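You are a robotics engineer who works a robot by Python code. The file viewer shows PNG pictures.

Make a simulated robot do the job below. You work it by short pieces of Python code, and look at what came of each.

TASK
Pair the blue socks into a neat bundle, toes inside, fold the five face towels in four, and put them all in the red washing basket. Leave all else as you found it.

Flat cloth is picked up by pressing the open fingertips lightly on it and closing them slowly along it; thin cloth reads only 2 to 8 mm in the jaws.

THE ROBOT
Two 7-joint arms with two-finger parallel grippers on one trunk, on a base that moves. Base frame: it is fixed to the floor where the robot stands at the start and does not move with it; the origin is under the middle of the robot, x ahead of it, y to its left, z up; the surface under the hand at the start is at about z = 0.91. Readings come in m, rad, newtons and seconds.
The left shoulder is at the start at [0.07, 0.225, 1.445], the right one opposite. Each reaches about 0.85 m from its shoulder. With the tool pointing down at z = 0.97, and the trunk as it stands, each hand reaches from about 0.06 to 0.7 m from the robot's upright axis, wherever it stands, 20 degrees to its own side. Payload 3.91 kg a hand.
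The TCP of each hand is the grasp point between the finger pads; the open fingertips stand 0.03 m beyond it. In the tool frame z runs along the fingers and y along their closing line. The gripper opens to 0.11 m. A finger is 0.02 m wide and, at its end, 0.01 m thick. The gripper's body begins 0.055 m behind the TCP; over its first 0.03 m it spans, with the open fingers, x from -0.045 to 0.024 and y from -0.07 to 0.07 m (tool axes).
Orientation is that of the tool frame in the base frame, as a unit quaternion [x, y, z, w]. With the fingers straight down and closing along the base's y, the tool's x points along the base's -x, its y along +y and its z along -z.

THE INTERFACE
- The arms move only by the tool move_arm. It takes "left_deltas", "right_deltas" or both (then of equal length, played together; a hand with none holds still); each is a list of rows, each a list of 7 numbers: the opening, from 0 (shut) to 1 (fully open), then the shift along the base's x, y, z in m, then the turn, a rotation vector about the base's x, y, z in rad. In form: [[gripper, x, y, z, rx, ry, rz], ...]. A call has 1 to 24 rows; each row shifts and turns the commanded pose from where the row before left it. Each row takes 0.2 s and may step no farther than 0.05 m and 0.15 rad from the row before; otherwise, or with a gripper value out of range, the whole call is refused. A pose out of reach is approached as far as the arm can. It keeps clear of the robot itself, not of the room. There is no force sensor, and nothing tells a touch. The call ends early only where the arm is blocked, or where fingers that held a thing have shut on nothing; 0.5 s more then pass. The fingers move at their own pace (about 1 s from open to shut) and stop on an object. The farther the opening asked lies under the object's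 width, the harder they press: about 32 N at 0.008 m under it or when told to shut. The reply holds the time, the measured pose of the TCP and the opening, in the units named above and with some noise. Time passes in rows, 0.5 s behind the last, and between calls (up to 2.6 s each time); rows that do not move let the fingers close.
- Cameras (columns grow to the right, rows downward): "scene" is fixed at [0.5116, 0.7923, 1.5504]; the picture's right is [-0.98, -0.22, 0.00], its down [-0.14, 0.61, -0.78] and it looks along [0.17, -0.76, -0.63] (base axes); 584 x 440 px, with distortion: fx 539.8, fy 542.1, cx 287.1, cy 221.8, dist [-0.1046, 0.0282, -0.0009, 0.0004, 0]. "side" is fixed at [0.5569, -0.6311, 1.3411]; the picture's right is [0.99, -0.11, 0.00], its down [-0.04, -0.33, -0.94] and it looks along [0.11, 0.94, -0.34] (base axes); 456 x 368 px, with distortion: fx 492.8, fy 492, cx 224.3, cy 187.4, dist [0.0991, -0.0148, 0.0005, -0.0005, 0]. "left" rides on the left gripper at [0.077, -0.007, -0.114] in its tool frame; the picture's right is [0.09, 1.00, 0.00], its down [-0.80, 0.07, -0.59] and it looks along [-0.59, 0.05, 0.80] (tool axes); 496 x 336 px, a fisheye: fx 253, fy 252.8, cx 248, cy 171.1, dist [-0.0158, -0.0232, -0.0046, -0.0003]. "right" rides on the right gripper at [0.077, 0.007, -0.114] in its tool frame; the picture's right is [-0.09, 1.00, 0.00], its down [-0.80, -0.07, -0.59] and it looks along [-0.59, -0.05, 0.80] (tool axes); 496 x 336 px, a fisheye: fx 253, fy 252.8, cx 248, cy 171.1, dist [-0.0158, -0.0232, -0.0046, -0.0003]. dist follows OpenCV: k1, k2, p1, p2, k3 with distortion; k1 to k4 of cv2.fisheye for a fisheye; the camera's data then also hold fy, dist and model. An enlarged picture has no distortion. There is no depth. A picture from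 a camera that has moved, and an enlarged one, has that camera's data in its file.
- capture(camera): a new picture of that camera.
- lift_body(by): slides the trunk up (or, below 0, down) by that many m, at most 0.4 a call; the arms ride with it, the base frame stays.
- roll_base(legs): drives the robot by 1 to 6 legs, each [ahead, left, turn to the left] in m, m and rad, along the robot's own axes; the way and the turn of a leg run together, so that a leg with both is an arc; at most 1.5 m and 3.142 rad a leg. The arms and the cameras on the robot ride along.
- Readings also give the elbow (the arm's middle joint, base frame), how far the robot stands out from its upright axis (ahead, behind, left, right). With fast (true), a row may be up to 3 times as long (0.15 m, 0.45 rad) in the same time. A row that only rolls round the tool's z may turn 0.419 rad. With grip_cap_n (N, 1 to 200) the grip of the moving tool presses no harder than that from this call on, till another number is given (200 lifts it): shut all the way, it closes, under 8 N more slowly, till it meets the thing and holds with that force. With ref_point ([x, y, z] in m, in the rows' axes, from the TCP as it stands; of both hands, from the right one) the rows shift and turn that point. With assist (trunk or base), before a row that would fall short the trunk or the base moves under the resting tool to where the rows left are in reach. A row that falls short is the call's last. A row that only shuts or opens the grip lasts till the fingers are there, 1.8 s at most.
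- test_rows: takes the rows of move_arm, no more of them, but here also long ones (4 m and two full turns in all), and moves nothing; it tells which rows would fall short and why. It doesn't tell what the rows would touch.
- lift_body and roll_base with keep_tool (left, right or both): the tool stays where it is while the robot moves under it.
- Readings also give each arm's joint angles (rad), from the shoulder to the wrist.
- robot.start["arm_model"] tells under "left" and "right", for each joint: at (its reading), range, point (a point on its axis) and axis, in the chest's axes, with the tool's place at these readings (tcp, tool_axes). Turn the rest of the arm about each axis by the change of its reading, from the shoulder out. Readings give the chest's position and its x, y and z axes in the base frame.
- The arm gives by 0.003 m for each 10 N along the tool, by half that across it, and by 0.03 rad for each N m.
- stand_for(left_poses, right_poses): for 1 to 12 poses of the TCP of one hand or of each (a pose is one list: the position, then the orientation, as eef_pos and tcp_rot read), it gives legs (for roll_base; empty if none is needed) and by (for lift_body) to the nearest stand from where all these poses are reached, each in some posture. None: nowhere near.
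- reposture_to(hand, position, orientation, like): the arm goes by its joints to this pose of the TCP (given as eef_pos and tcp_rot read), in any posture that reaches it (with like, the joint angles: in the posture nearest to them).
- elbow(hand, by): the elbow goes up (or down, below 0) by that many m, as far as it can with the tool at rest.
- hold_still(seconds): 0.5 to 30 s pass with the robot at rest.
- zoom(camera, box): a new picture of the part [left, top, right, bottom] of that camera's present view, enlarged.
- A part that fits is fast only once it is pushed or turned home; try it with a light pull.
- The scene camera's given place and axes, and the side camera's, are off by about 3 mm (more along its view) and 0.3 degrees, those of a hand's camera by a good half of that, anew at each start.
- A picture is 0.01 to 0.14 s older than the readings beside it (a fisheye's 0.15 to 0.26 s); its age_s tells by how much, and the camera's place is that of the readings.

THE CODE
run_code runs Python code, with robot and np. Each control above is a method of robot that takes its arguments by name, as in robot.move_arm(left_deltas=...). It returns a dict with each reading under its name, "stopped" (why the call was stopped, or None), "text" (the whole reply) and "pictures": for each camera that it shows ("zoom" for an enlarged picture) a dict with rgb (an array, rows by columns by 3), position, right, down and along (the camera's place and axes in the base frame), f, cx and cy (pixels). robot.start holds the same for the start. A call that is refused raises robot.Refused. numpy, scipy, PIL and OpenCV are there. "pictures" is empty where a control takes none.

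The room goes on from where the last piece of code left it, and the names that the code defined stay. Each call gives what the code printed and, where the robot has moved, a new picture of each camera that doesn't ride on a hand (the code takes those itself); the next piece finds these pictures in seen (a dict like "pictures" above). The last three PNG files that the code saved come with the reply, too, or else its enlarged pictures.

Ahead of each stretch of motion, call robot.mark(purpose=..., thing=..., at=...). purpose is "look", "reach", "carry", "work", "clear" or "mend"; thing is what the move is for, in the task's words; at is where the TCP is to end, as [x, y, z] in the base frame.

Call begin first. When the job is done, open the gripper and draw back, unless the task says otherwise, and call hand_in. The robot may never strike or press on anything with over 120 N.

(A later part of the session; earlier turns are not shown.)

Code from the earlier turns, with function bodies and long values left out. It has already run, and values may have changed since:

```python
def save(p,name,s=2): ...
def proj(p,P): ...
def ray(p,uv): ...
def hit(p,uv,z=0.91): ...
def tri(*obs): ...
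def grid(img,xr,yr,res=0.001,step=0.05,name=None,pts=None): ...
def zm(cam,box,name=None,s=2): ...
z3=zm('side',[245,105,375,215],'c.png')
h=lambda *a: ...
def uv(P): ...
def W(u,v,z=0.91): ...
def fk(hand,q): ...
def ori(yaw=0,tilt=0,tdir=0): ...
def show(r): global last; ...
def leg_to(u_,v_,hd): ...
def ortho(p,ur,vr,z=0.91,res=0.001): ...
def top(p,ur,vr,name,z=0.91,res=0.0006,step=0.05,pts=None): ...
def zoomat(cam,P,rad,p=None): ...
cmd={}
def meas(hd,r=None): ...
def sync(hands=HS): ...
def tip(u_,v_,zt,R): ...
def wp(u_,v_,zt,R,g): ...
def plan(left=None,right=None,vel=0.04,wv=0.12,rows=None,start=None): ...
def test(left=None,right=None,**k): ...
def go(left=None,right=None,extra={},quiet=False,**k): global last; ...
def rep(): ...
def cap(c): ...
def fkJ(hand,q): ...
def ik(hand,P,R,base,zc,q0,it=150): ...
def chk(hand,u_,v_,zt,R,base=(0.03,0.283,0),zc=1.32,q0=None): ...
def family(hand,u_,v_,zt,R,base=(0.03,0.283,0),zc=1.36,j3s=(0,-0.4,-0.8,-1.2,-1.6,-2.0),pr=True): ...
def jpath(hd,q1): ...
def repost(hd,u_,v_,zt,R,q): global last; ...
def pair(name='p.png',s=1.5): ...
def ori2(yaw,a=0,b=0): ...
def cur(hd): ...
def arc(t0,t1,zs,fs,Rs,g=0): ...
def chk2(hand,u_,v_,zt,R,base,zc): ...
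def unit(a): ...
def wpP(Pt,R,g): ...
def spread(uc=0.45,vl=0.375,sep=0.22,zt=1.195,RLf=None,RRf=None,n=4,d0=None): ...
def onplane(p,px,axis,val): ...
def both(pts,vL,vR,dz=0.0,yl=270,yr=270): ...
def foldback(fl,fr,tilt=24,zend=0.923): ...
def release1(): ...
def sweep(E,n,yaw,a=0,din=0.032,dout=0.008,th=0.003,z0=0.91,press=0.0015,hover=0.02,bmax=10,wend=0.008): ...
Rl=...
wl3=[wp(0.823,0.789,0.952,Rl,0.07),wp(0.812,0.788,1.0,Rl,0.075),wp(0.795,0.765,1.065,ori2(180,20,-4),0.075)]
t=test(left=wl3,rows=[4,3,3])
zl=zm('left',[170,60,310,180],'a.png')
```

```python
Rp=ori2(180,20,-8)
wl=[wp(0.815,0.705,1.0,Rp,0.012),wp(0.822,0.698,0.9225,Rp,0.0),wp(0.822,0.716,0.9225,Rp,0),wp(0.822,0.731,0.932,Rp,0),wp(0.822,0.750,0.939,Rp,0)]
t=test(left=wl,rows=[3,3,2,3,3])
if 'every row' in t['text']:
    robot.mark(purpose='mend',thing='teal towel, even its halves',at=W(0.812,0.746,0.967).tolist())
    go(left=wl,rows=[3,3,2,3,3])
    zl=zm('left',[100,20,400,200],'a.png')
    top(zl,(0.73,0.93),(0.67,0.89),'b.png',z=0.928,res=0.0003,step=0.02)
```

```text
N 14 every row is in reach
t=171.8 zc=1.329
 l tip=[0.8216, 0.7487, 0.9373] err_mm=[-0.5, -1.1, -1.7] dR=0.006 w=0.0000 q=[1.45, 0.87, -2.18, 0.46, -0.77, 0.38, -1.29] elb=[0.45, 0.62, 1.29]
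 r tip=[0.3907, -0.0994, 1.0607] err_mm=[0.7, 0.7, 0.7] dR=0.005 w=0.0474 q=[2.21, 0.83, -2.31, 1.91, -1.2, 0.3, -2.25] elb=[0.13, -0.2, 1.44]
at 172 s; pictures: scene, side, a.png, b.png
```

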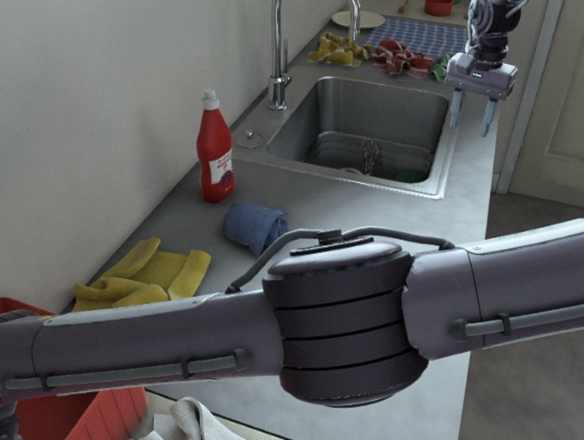

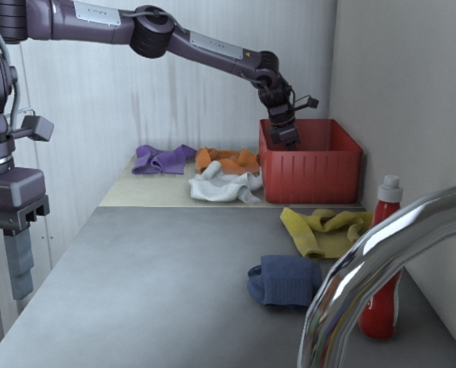

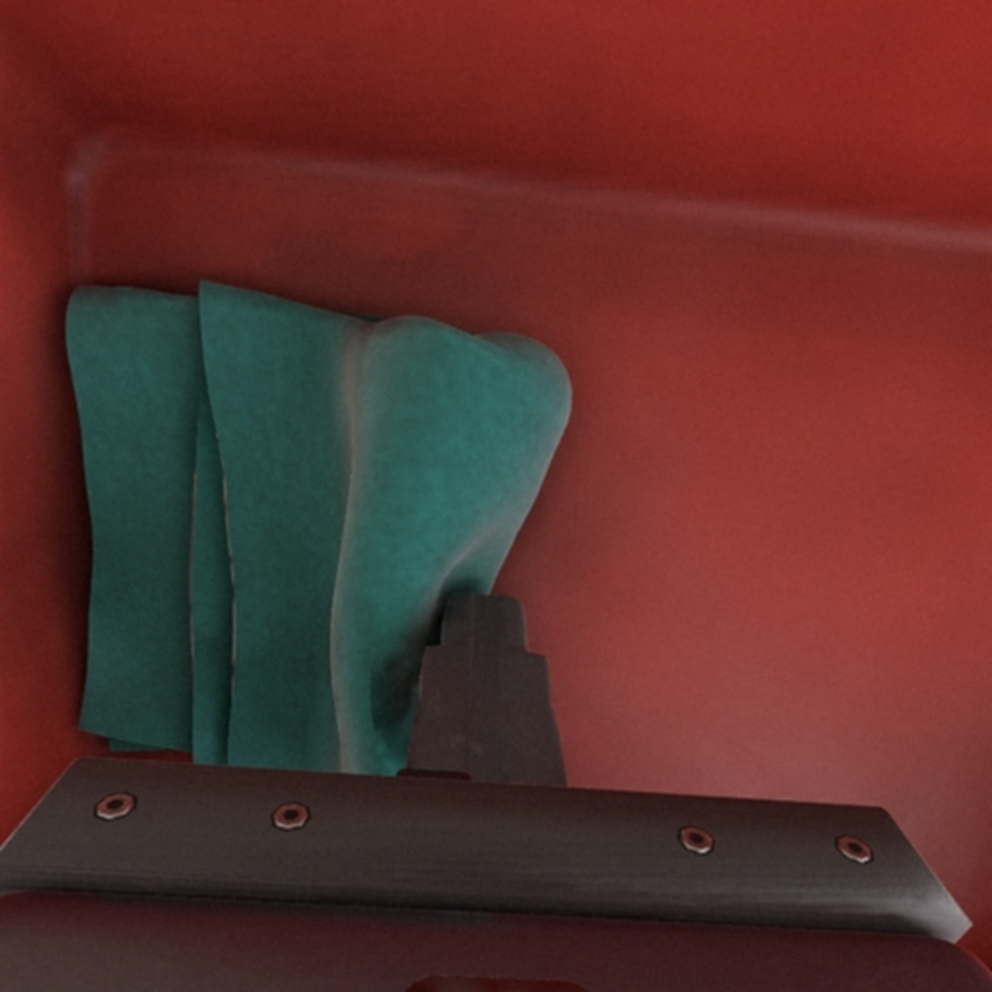

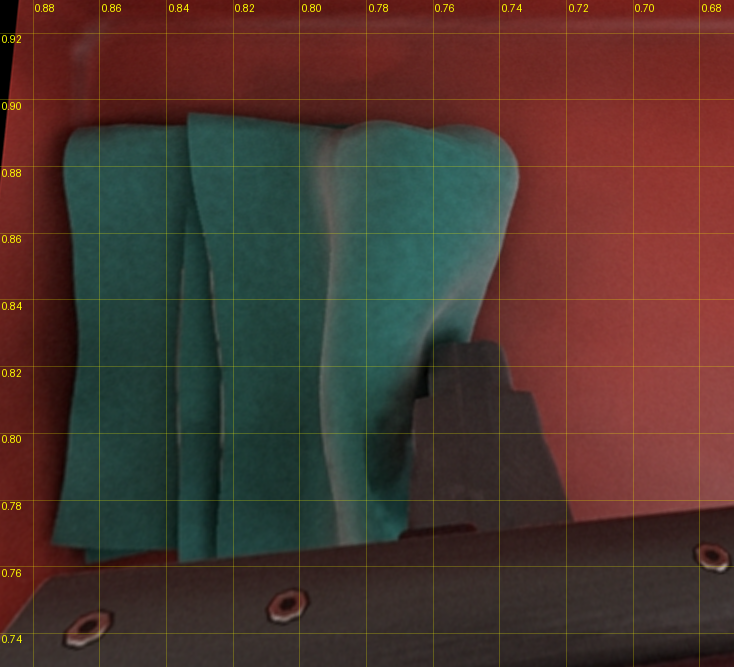

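```python
def pinopen(w,b,vpin=0.755,zpin=0.9305,u_=0.821,a=21):
    s=np.sin(np.radians(b)); c_=np.cos(np.radians(b))
    return wp(u_,vpin+(w/2+0.005)*c_,zpin+(w/2+0.005)*s,ori2(180,a,-b),w)
for bb,aa in ((8,21),(10,22),(12,23)):
    wl=[pinopen(0,9,a=aa),pinopen(0.035,9,a=aa),pinopen(0.078,bb,a=aa),pinopen(0.08,bb,a=aa)]
    t=test(left=wl,rows=[2,4,5,1])
    if 'every row' in t['text']:
        go(left=wl,rows=[2,4,5,1])
        zl=zm('left',[100,20,400,200],'a.png')
        top(zl,(0.73,0.93),(0.67,0.89),'b.png',z=0.928,res=0.0003,step=0.02); break
```

```text
N 12 every row is in reach
t=174.9 zc=1.330
 l tip=[0.8206, 0.7987, 0.9352] err_mm=[-0.4, -0.7, -1.5] dR=0.008 w=0.0804 q=[1.33, 0.82, -2.43, 0.22, -0.53, 0.68, -1.1] elb=[0.45, 0.61, 1.26]
 r tip=[0.3908, -0.0995, 1.0607] err_mm=[0.8, 0.6, 0.7] dR=0.005 w=0.0474 q=[2.2, 0.83, -2.31, 1.91, -1.2, 0.3, -2.25] elb=[0.13, -0.2, 1.45]
at 175 s; pictures: scene, side, a.png, b.png
```

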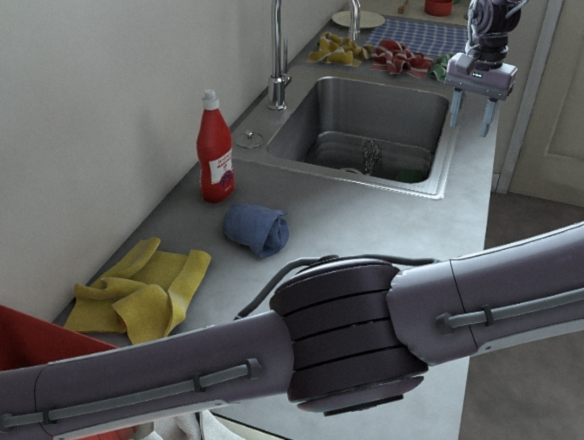

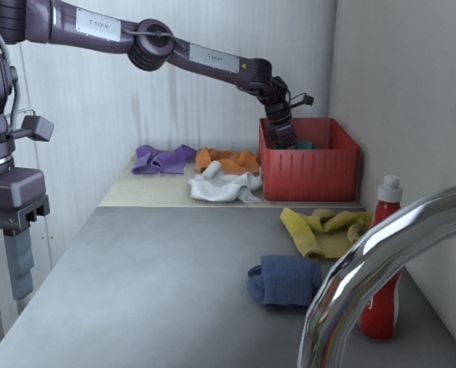

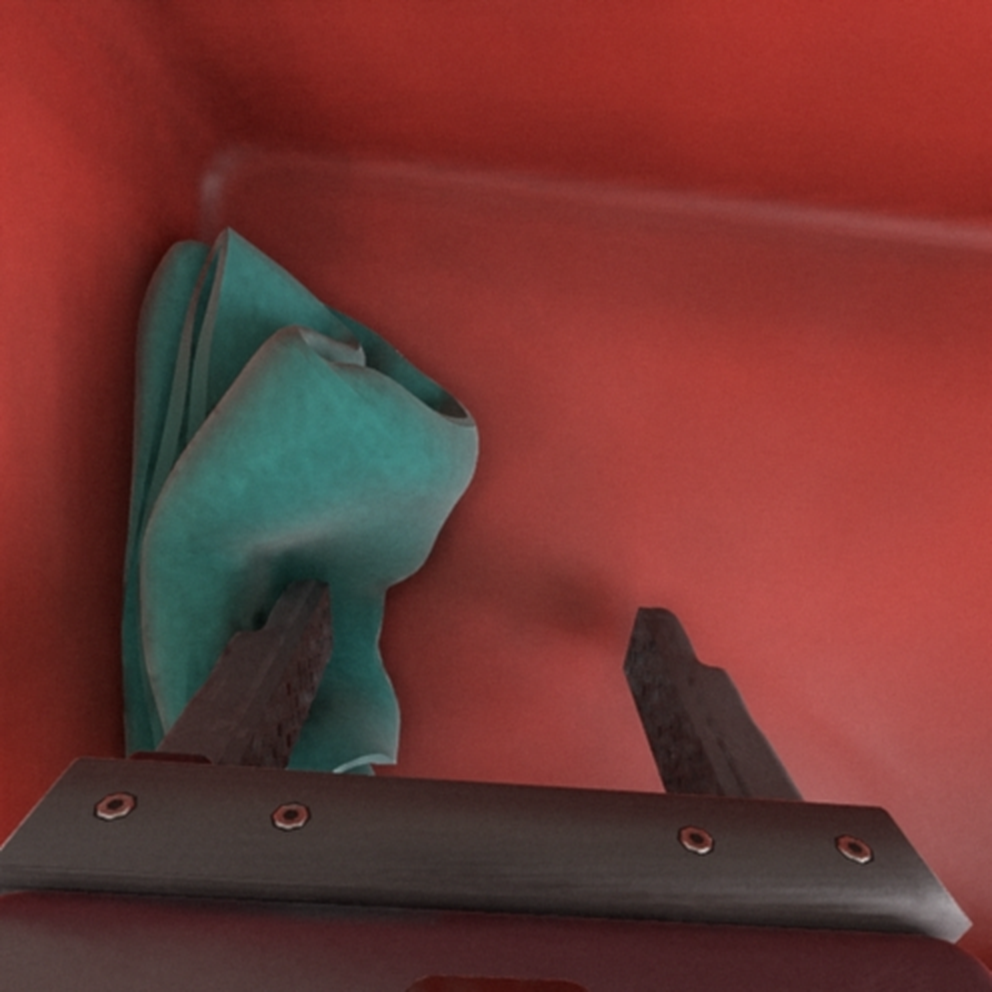

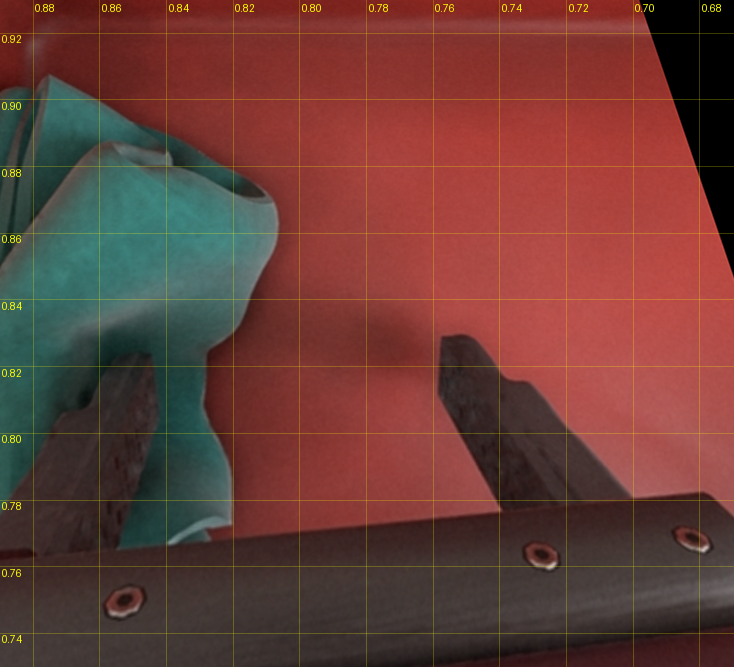

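```python
z3b=zm('side',[245,105,375,215],'c.png')
pl=cap('left'); save(pl,'a.png'); top(pl,(0.68,0.98),(0.50,0.94),'b.png',z=1.042,res=0.0005,step=0.02)
```

```text
at 175 s; pictures: c.png, a.png, b.png
```

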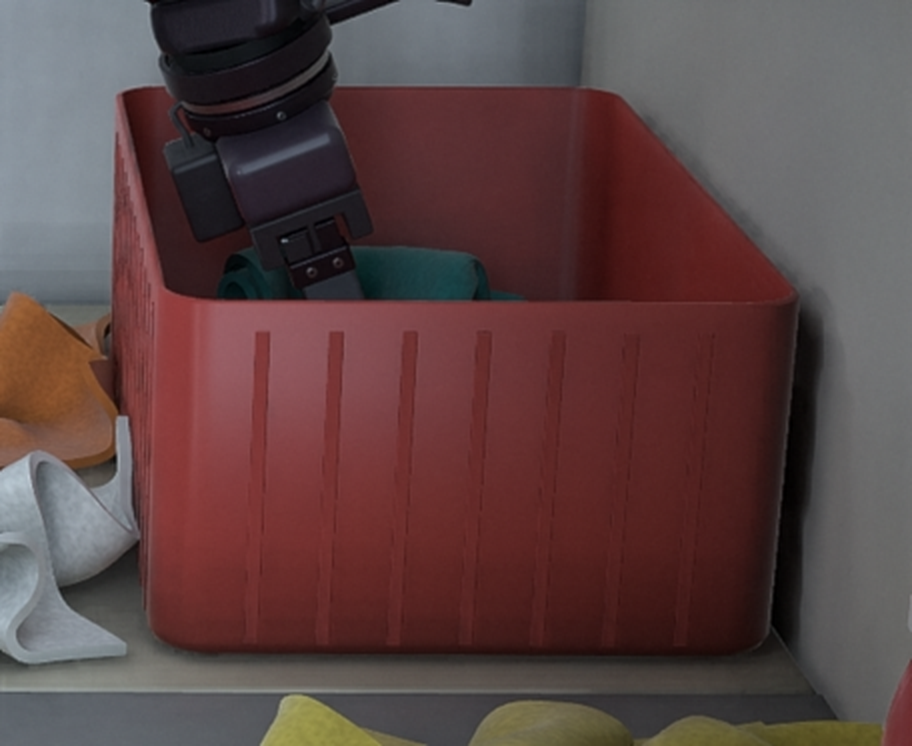

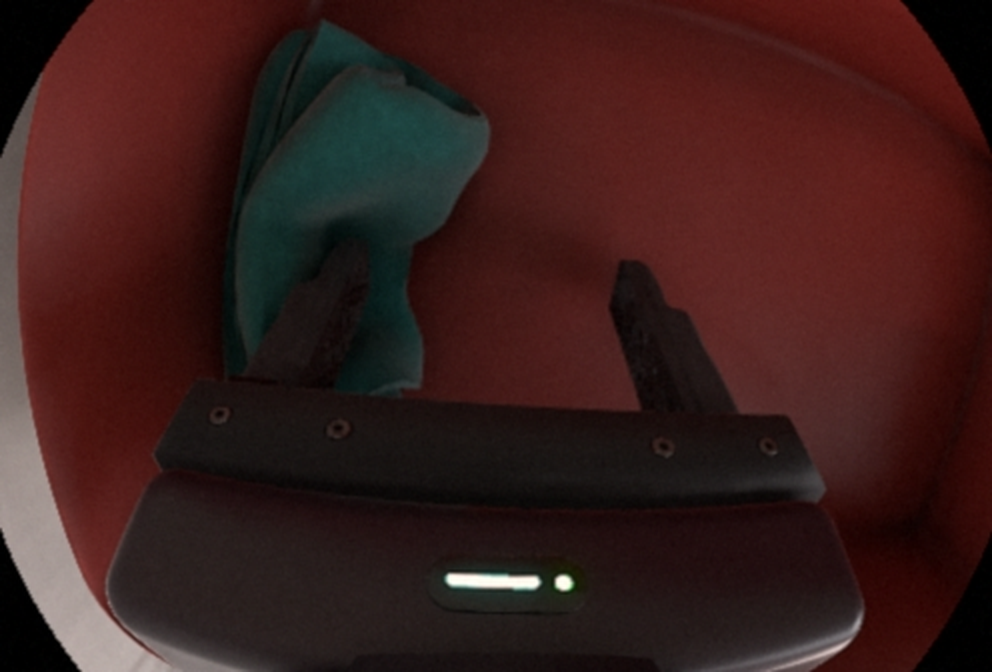

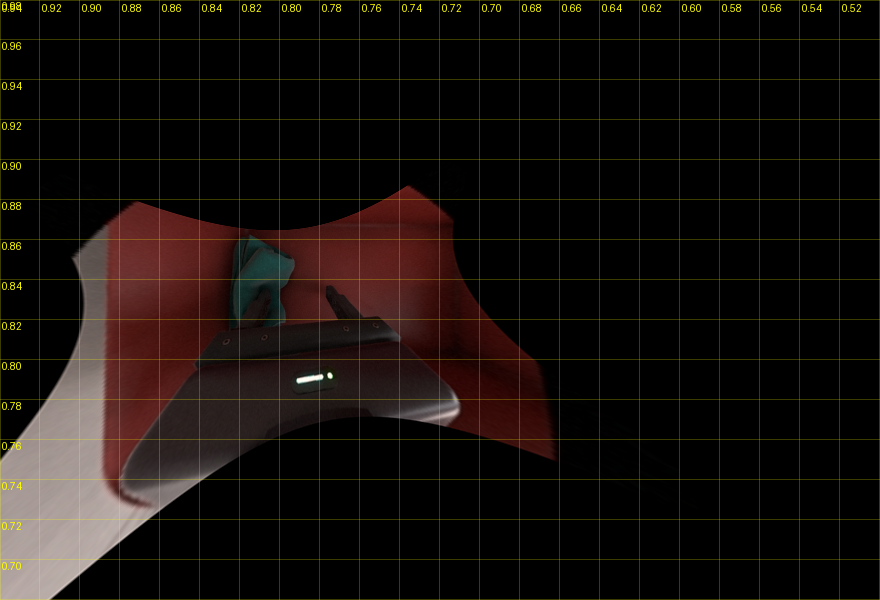

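```python
print(uv(hit(z3,h(470,666))),uv(hit(z3b,h(470,654))))
def farfinger(vf,zf,w,b,u_=0.821,a=22):
    s=np.sin(np.radians(b)); c_=np.cos(np.radians(b))
    return wp(u_,vf-(w/2+0.005)*c_,zf-(w/2+0.005)*s,ori2(180,a,-b),w)
wl=[farfinger(0.835,0.932,0.072,7),farfinger(0.80,0.931,0.055,5),farfinger(0.765,0.931,0.04,4)]
t=test(left=wl,rows=[2,3,3])
if 'every row' in t['text']:
    robot.mark(purpose='mend',thing='teal towel, draw it off the basket wall',at=W(0.81,0.74,0.957).tolist())
    go(left=wl,rows=[2,3,3])
    zl=zm('left',[60,20,400,220],'a.png')
    z3c=zm('side',[245,105,375,215],'c.png',1)
```

```text
[0.829 0.537 0.91 ] [0.831 0.549 0.91 ]
N 8 every row is in reach
t=177.3 zc=1.330
 l tip=[0.82, 0.7389, 0.9278] err_mm=[-1.1, -1.0, -1.5] dR=0.010 w=0.0399 q=[1.49, 0.95, -2.26, 0.6, -0.64, 0.4, -1.2] elb=[0.44, 0.64, 1.3]
 r tip=[0.3909, -0.0996, 1.0606] err_mm=[0.9, 0.5, 0.6] dR=0.005 w=0.0474 q=[2.2, 0.83, -2.31, 1.91, -1.2, 0.3, -2.25] elb=[0.13, -0.2, 1.45]
at 177 s; pictures: scene, side, a.png, c.png
```

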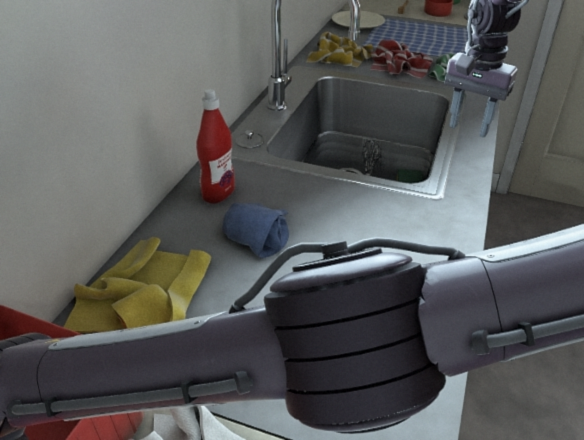

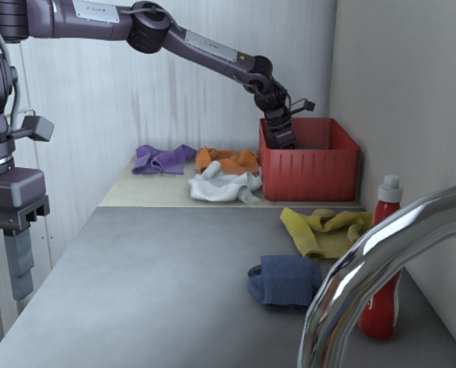

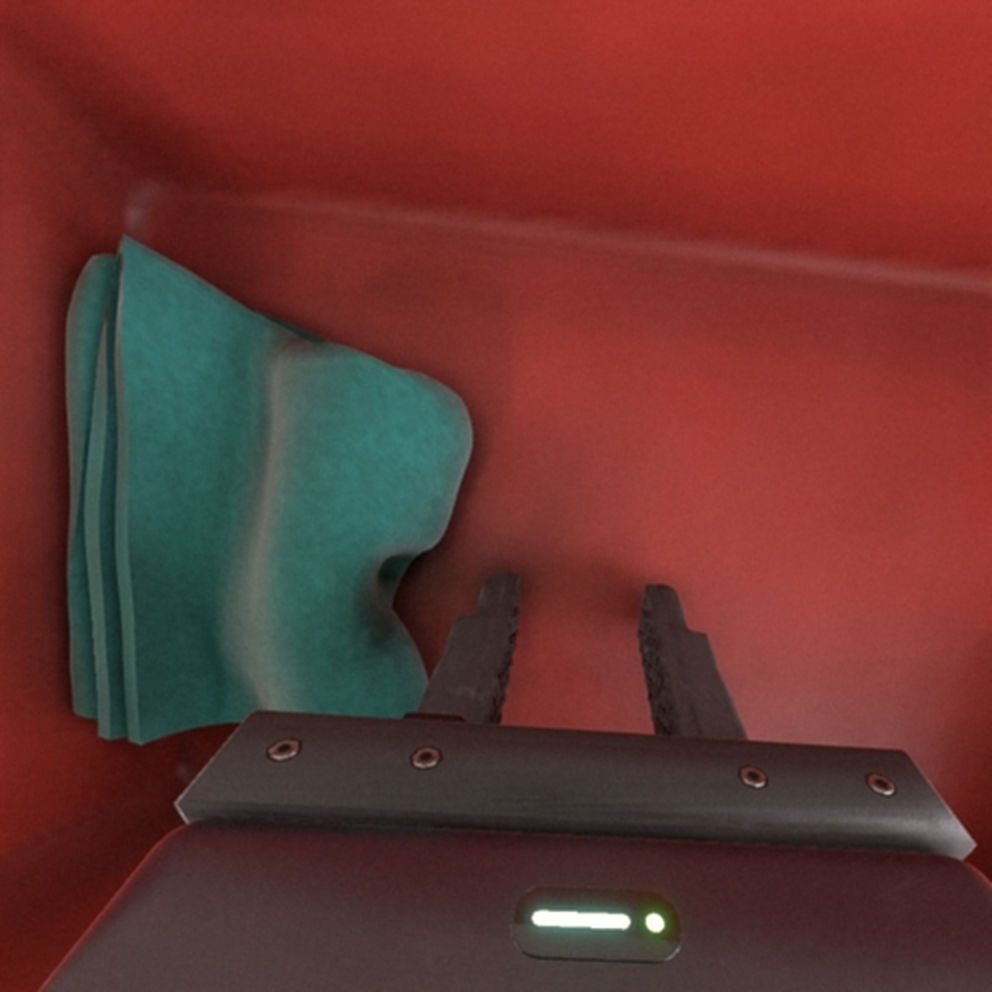

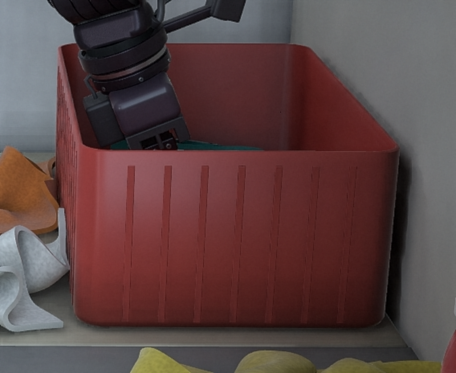

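```python
top(zl,(0.73,0.93),(0.72,0.92),'b.png',z=0.93,res=0.0003,step=0.02)
zl2=zm('left',[60,40,260,200],'a.png')
```

```text
at 177 s; pictures: b.png, a.png
```

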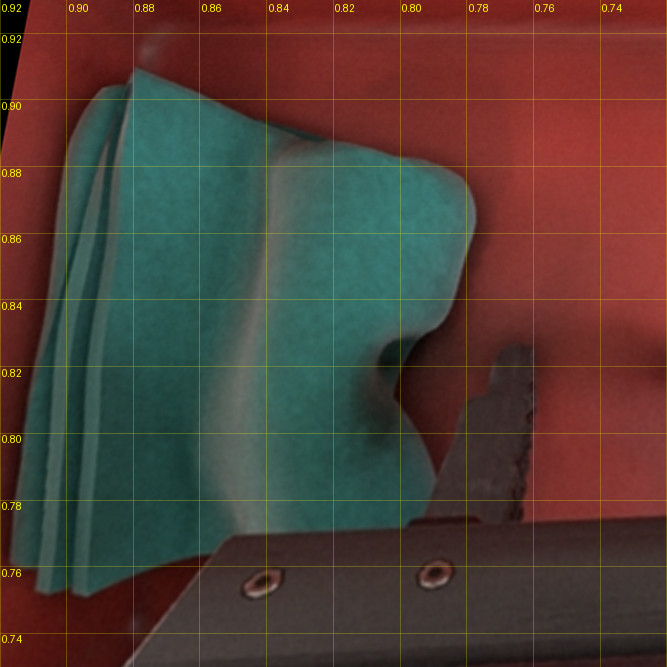

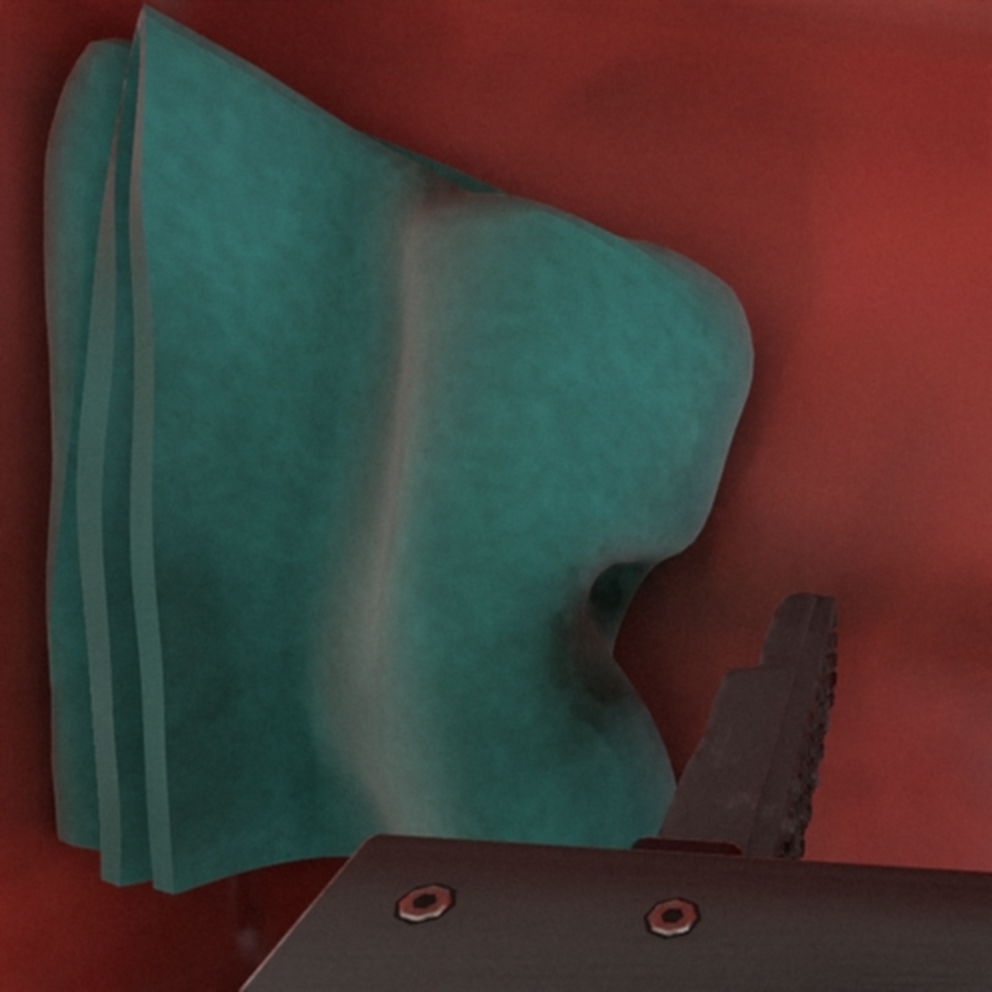

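```python
Rd=ori2(180,22,-13)
wl=[wp(0.818,0.765,0.972,ori2(180,22,-8),0.02),wp(0.816,0.812,0.972,Rd,0.0),wp(0.816,0.816,0.9325,Rd,0.0)]
t=test(left=wl,rows=[2,3,4])
if 'every row' in t['text']:
    go(left=wl,rows=[2,3,4])
    zl=zm('left',[100,20,400,220],'a.png',1)
    go(left=[wp(0.817,0.76,0.9315,ori2(180,21,-6),0.0)],vel=0.012)
    zl=zm('left',[100,20,400,220],'b.png')
    z3c=zm('side',[245,105,375,215],'c.png',1)
```

```text
N 9 every row is in reach
t=179.6 zc=1.330
 l tip=[0.8161, 0.815, 0.9318] err_mm=[0.0, -0.8, -0.7] dR=0.005 w=0.0000 q=[1.31, 0.83, -2.26, 0.22, -0.65, 0.49, -1.25] elb=[0.45, 0.61, 1.26]
 r tip=[0.3905, -0.0999, 1.0607] err_mm=[0.5, 0.1, 0.7] dR=0.004 w=0.0474 q=[2.2, 0.83, -2.31, 1.91, -1.2, 0.3, -2.25] elb=[0.13, -0.2, 1.44]
t=181.2 zc=1.329
 l tip=[0.8165, 0.7596, 0.9311] err_mm=[-0.5, -0.2, -0.4] dR=0.007 w=0.0000 q=[1.39, 0.91, -2.04, 0.42, -0.78, 0.37, -1.4] elb=[0.44, 0.63, 1.28]
 r tip=[0.3907, -0.0995, 1.0607] err_mm=[0.7, 0.6, 0.7] dR=0.005 w=0.0474 q=[2.2, 0.83, -2.31, 1.91, -1.2, 0.3, -2.25] elb=[0.13, -0.2, 1.44]
at 181 s; pictures: scene, side, a.png, b.png, c.png
```

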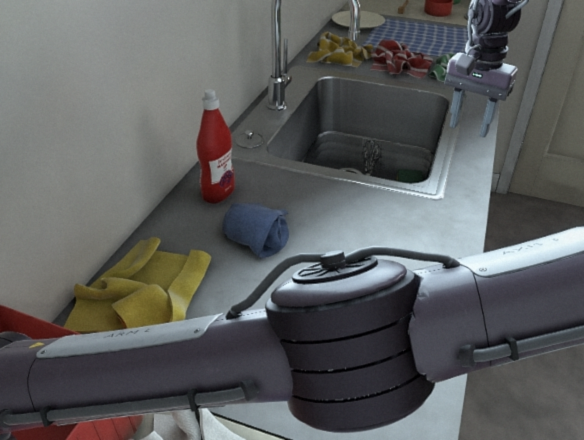

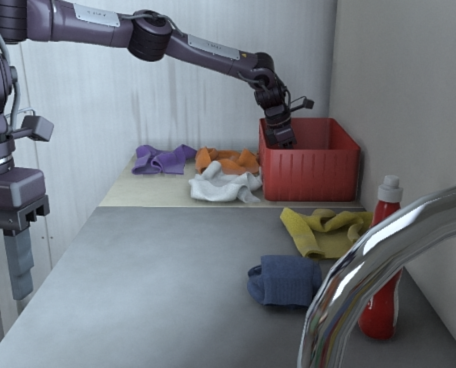

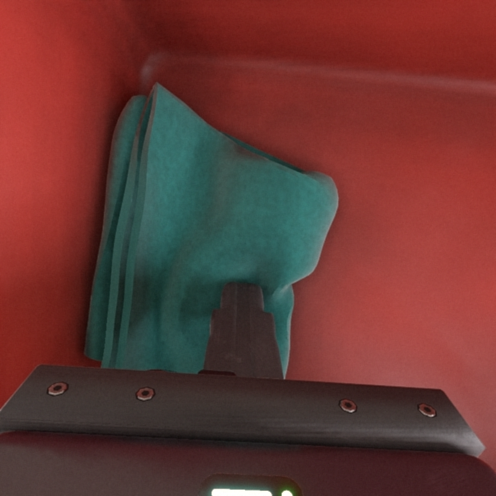

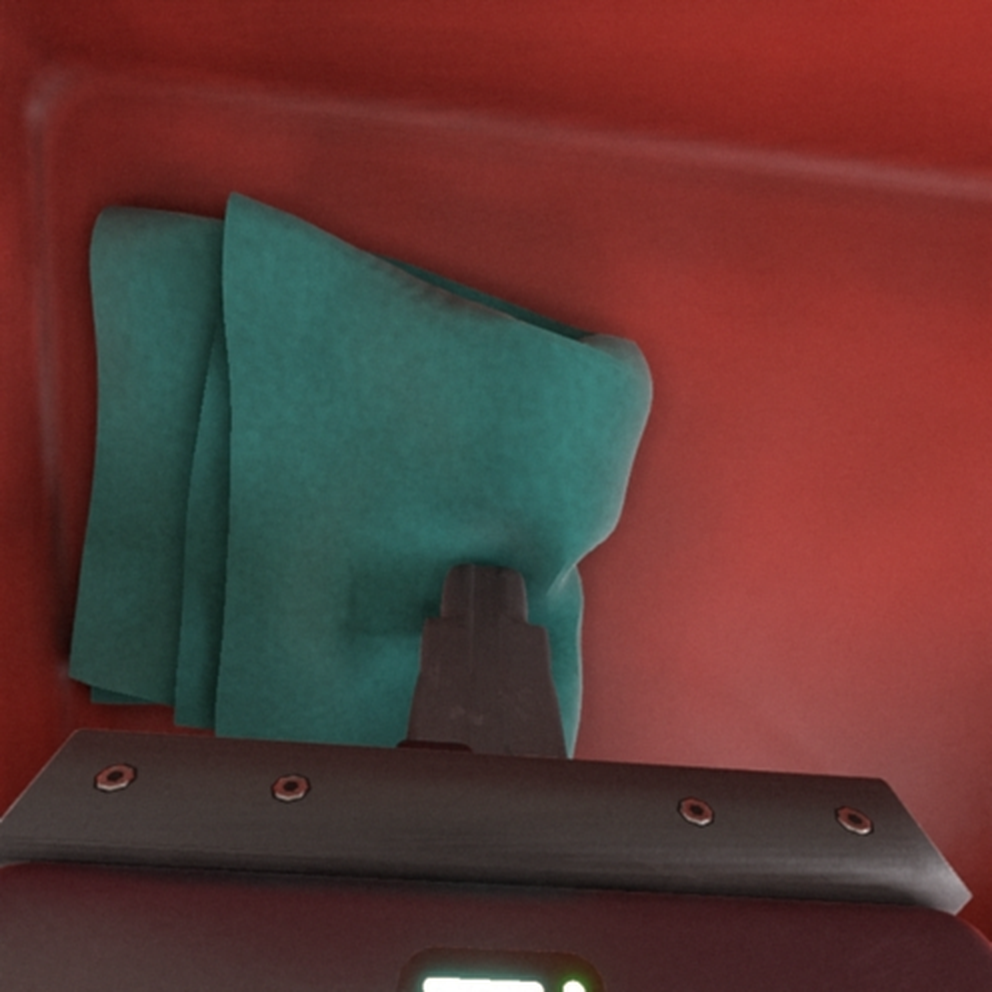

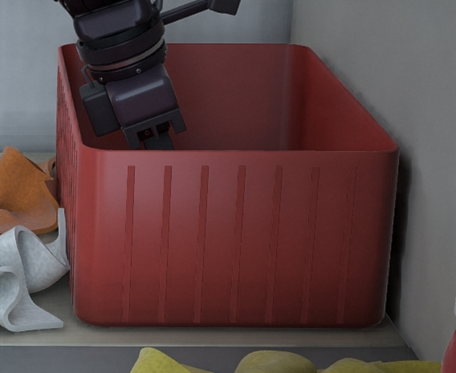

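```python
wl=[wp(0.819,0.68,0.931,ori2(180,20,2),0.0),wp(0.820,0.614,0.932,ori2(180,20,11),0.0)]
wl2=[wp(0.818,0.622,0.965,ori2(180,20,10),0.02),wp(0.815,0.675,0.975,ori2(180,20,6),0.05)]
t=test(left=wl+wl2,vel=0.02)
if 'every row' in t['text']:
    go(left=wl,vel=0.02)
    go(left=wl2,vel=0.025)
    zl=zm('left',[100,20,400,220],'a.png')
    top(zl,(0.73,0.93),(0.55,0.77),'b.png',z=0.928,res=0.0003,step=0.02)
    z3c=zm('side',[245,105,375,215],'c.png',1)
```

```text
N 12 every row is in reach
t=183.2 zc=1.329
 l tip=[0.818, 0.6127, 0.9319] err_mm=[-2.1, -1.3, -0.2] dR=0.004 w=0.0000 q=[1.41, 0.96, -1.86, 0.72, -0.81, 0.37, -1.32] elb=[0.44, 0.64, 1.29]
 r tip=[0.3906, -0.0997, 1.0606] err_mm=[0.7, 0.4, 0.6] dR=0.005 w=0.0474 q=[2.2, 0.83, -2.31, 1.91, -1.2, 0.3, -2.25] elb=[0.13, -0.2, 1.44]
t=185.0 zc=1.329
 l tip=[0.8137, 0.6742, 0.9738] err_mm=[-1.5, -0.7, -1.2] dR=0.006 w=0.0498 q=[1.53, 1.03, -1.9, 0.71, -0.92, 0.33, -1.41] elb=[0.43, 0.66, 1.32]
 r tip=[0.3908, -0.0994, 1.0607] err_mm=[0.8, 0.7, 0.7] dR=0.005 w=0.0474 q=[2.2, 0.83, -2.31, 1.91, -1.2, 0.3, -2.25] elb=[0.13, -0.2, 1.44]
at 185 s; pictures: scene, side, a.png, b.png, c.png
```

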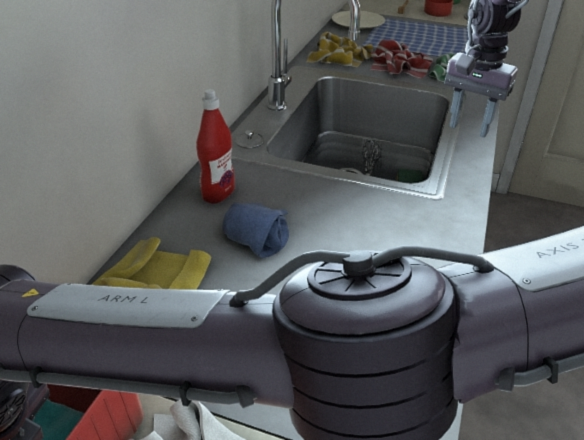

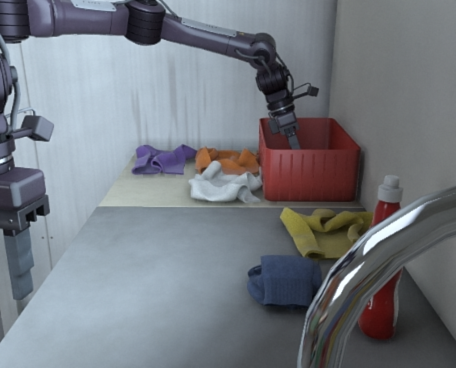

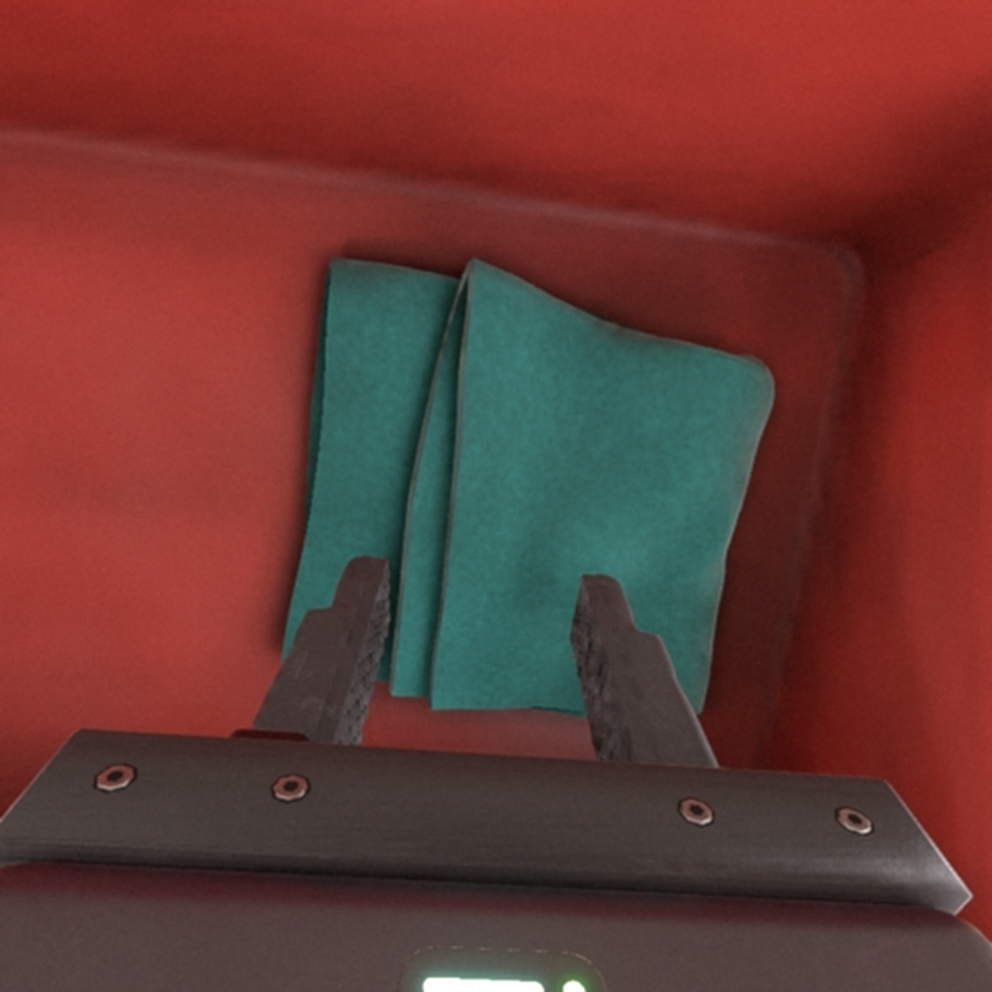

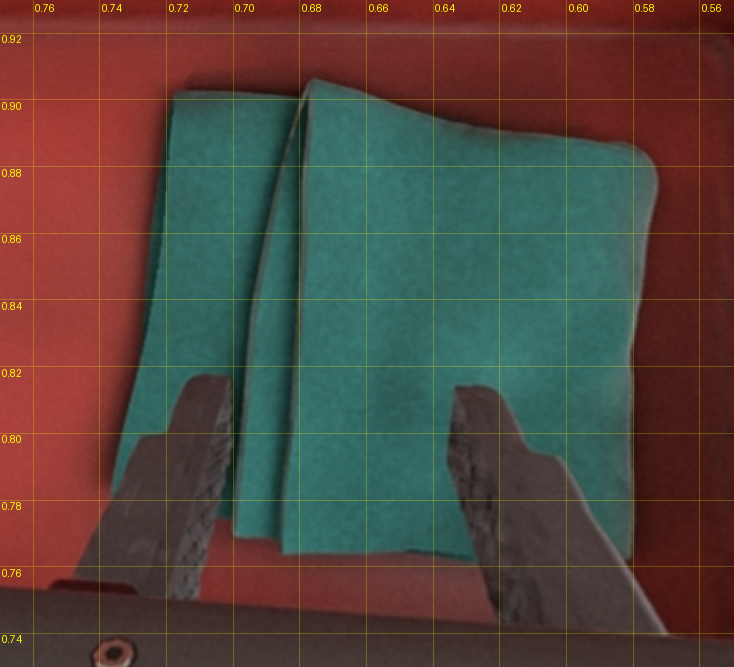

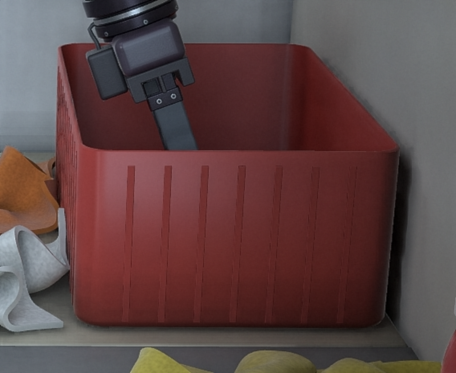

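```python
ws=sweep((0.824,0.696),(0,-1),180,a=20,din=0.042,dout=0.011,th=0.004,z0=0.9248,press=0.0,hover=0.015,bmax=8)
t=test(left=ws)
if 'every row' in t['text']:
    robot.mark(purpose='mend',thing='teal towel, pull its upper half level',at=W(0.814,0.70,0.963).tolist())
    go(left=ws+[ws[-1]],rows=[2,2,4,4,1])
    zl=zm('left',[100,20,400,220],'a.png')
```

```text
N 3 every row is in reach
t=188.2 zc=1.329
 l tip=[0.8237, 0.6572, 0.9301] err_mm=[-0.3, -0.7, -0.6] dR=0.006 w=0.0108 q=[1.39, 0.9, -1.9, 0.52, -0.82, 0.45, -1.4] elb=[0.44, 0.63, 1.29]
 r tip=[0.3907, -0.0996, 1.0607] err_mm=[0.7, 0.4, 0.7] dR=0.004 w=0.0474 q=[2.2, 0.83, -2.31, 1.91, -1.2, 0.3, -2.25] elb=[0.13, -0.2, 1.44]
at 188 s; pictures: scene, side, a.png
```

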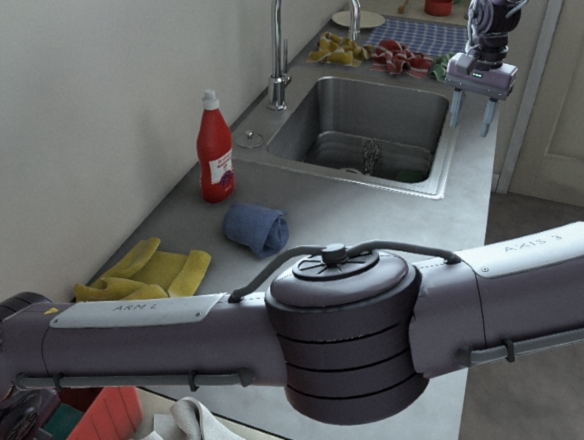

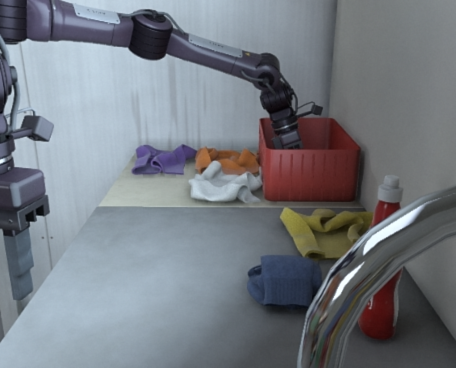

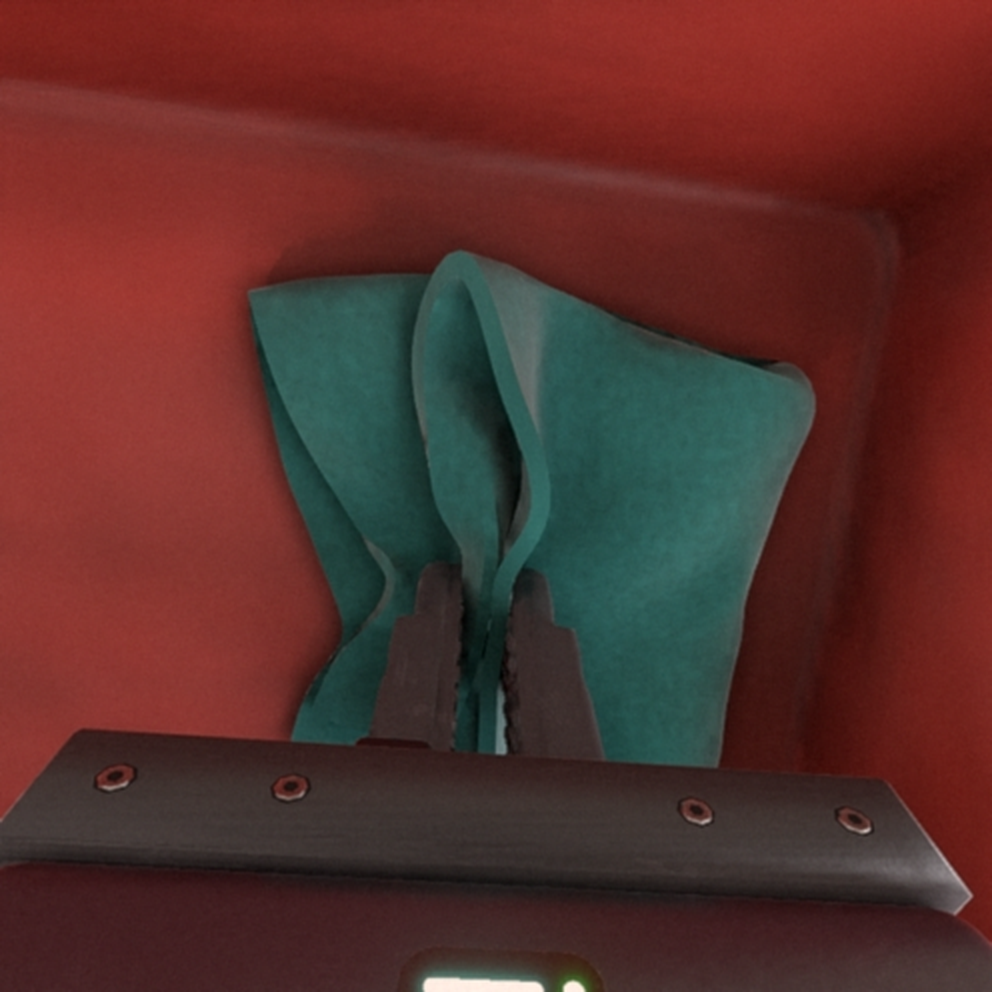

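```python
c=cur('left'); Rc=cmd['left'][1]
go(left=[wp(c[0],c[1]+0.008,c[2]+0.002,Rc,0.027),wp(c[0],c[1]+0.008,c[2]+0.009,Rc,0.027)],rows=[2,2])
zl=zm('left',[100,20,400,220],'a.png')
```

```text
t=190.1 zc=1.329
 l tip=[0.8229, 0.6649, 0.9385] err_mm=[-1.0, -0.9, -1.2] dR=0.007 w=0.0267 q=[1.41, 0.92, -1.91, 0.52, -0.84, 0.46, -1.42] elb=[0.44, 0.63, 1.29]
 r tip=[0.3908, -0.0996, 1.0607] err_mm=[0.8, 0.5, 0.7] dR=0.005 w=0.0474 q=[2.21, 0.83, -2.31, 1.91, -1.2, 0.3, -2.25] elb=[0.13, -0.2, 1.44]
at 190 s; pictures: scene, side, a.png
```

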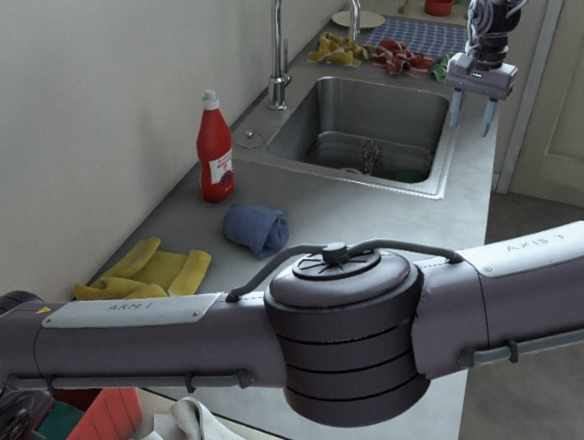

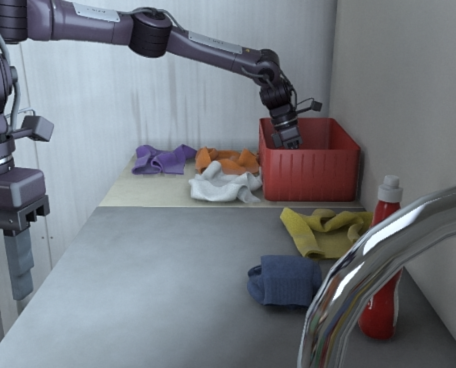

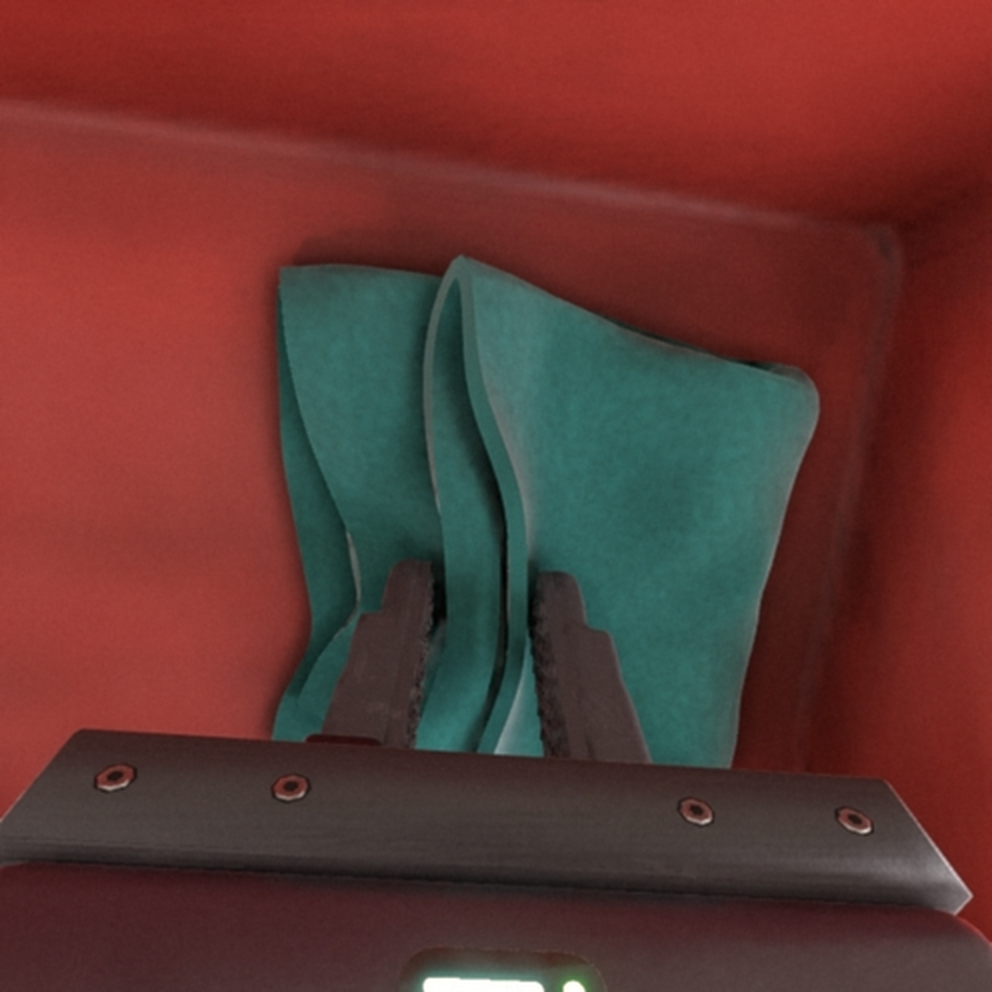

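```python
c=cur('left')
go(left=[wp(c[0],c[1]-0.005,c[2]+0.001,Rc,0.0),wp(c[0],c[1]-0.0055,c[2]+0.001,Rc,0.0)],rows=[3,1])
go(left=[wp(c[0],c[1]+0.002,0.972,ori2(180,20,6),0.0)],vel=0.012)
zl=zm('left',[100,20,400,220],'a.png')
```

```text
t=191.4 zc=1.329
 l tip=[0.8232, 0.6596, 0.9395] err_mm=[-0.8, -0.7, -1.2] dR=0.008 w=0.0081 q=[1.42, 0.92, -1.9, 0.54, -0.85, 0.44, -1.41] elb=[0.44, 0.63, 1.29]
 r tip=[0.3907, -0.0995, 1.0607] err_mm=[0.7, 0.6, 0.7] dR=0.005 w=0.0474 q=[2.21, 0.83, -2.31, 1.91, -1.2, 0.3, -2.25] elb=[0.13, -0.2, 1.44]
t=192.6 zc=1.329
 l tip=[0.823, 0.6665, 0.9711] err_mm=[-1.2, -1.4, -0.9] dR=0.006 w=0.0081 q=[1.51, 0.98, -1.9, 0.64, -0.92, 0.35, -1.42] elb=[0.44, 0.65, 1.31]
 r tip=[0.3908, -0.0994, 1.0607] err_mm=[0.8, 0.7, 0.7] dR=0.005 w=0.0474 q=[2.21, 0.83, -2.31, 1.91, -1.2, 0.3, -2.25] elb=[0.13, -0.2, 1.44]
at 193 s; pictures: scene, side, a.png
```

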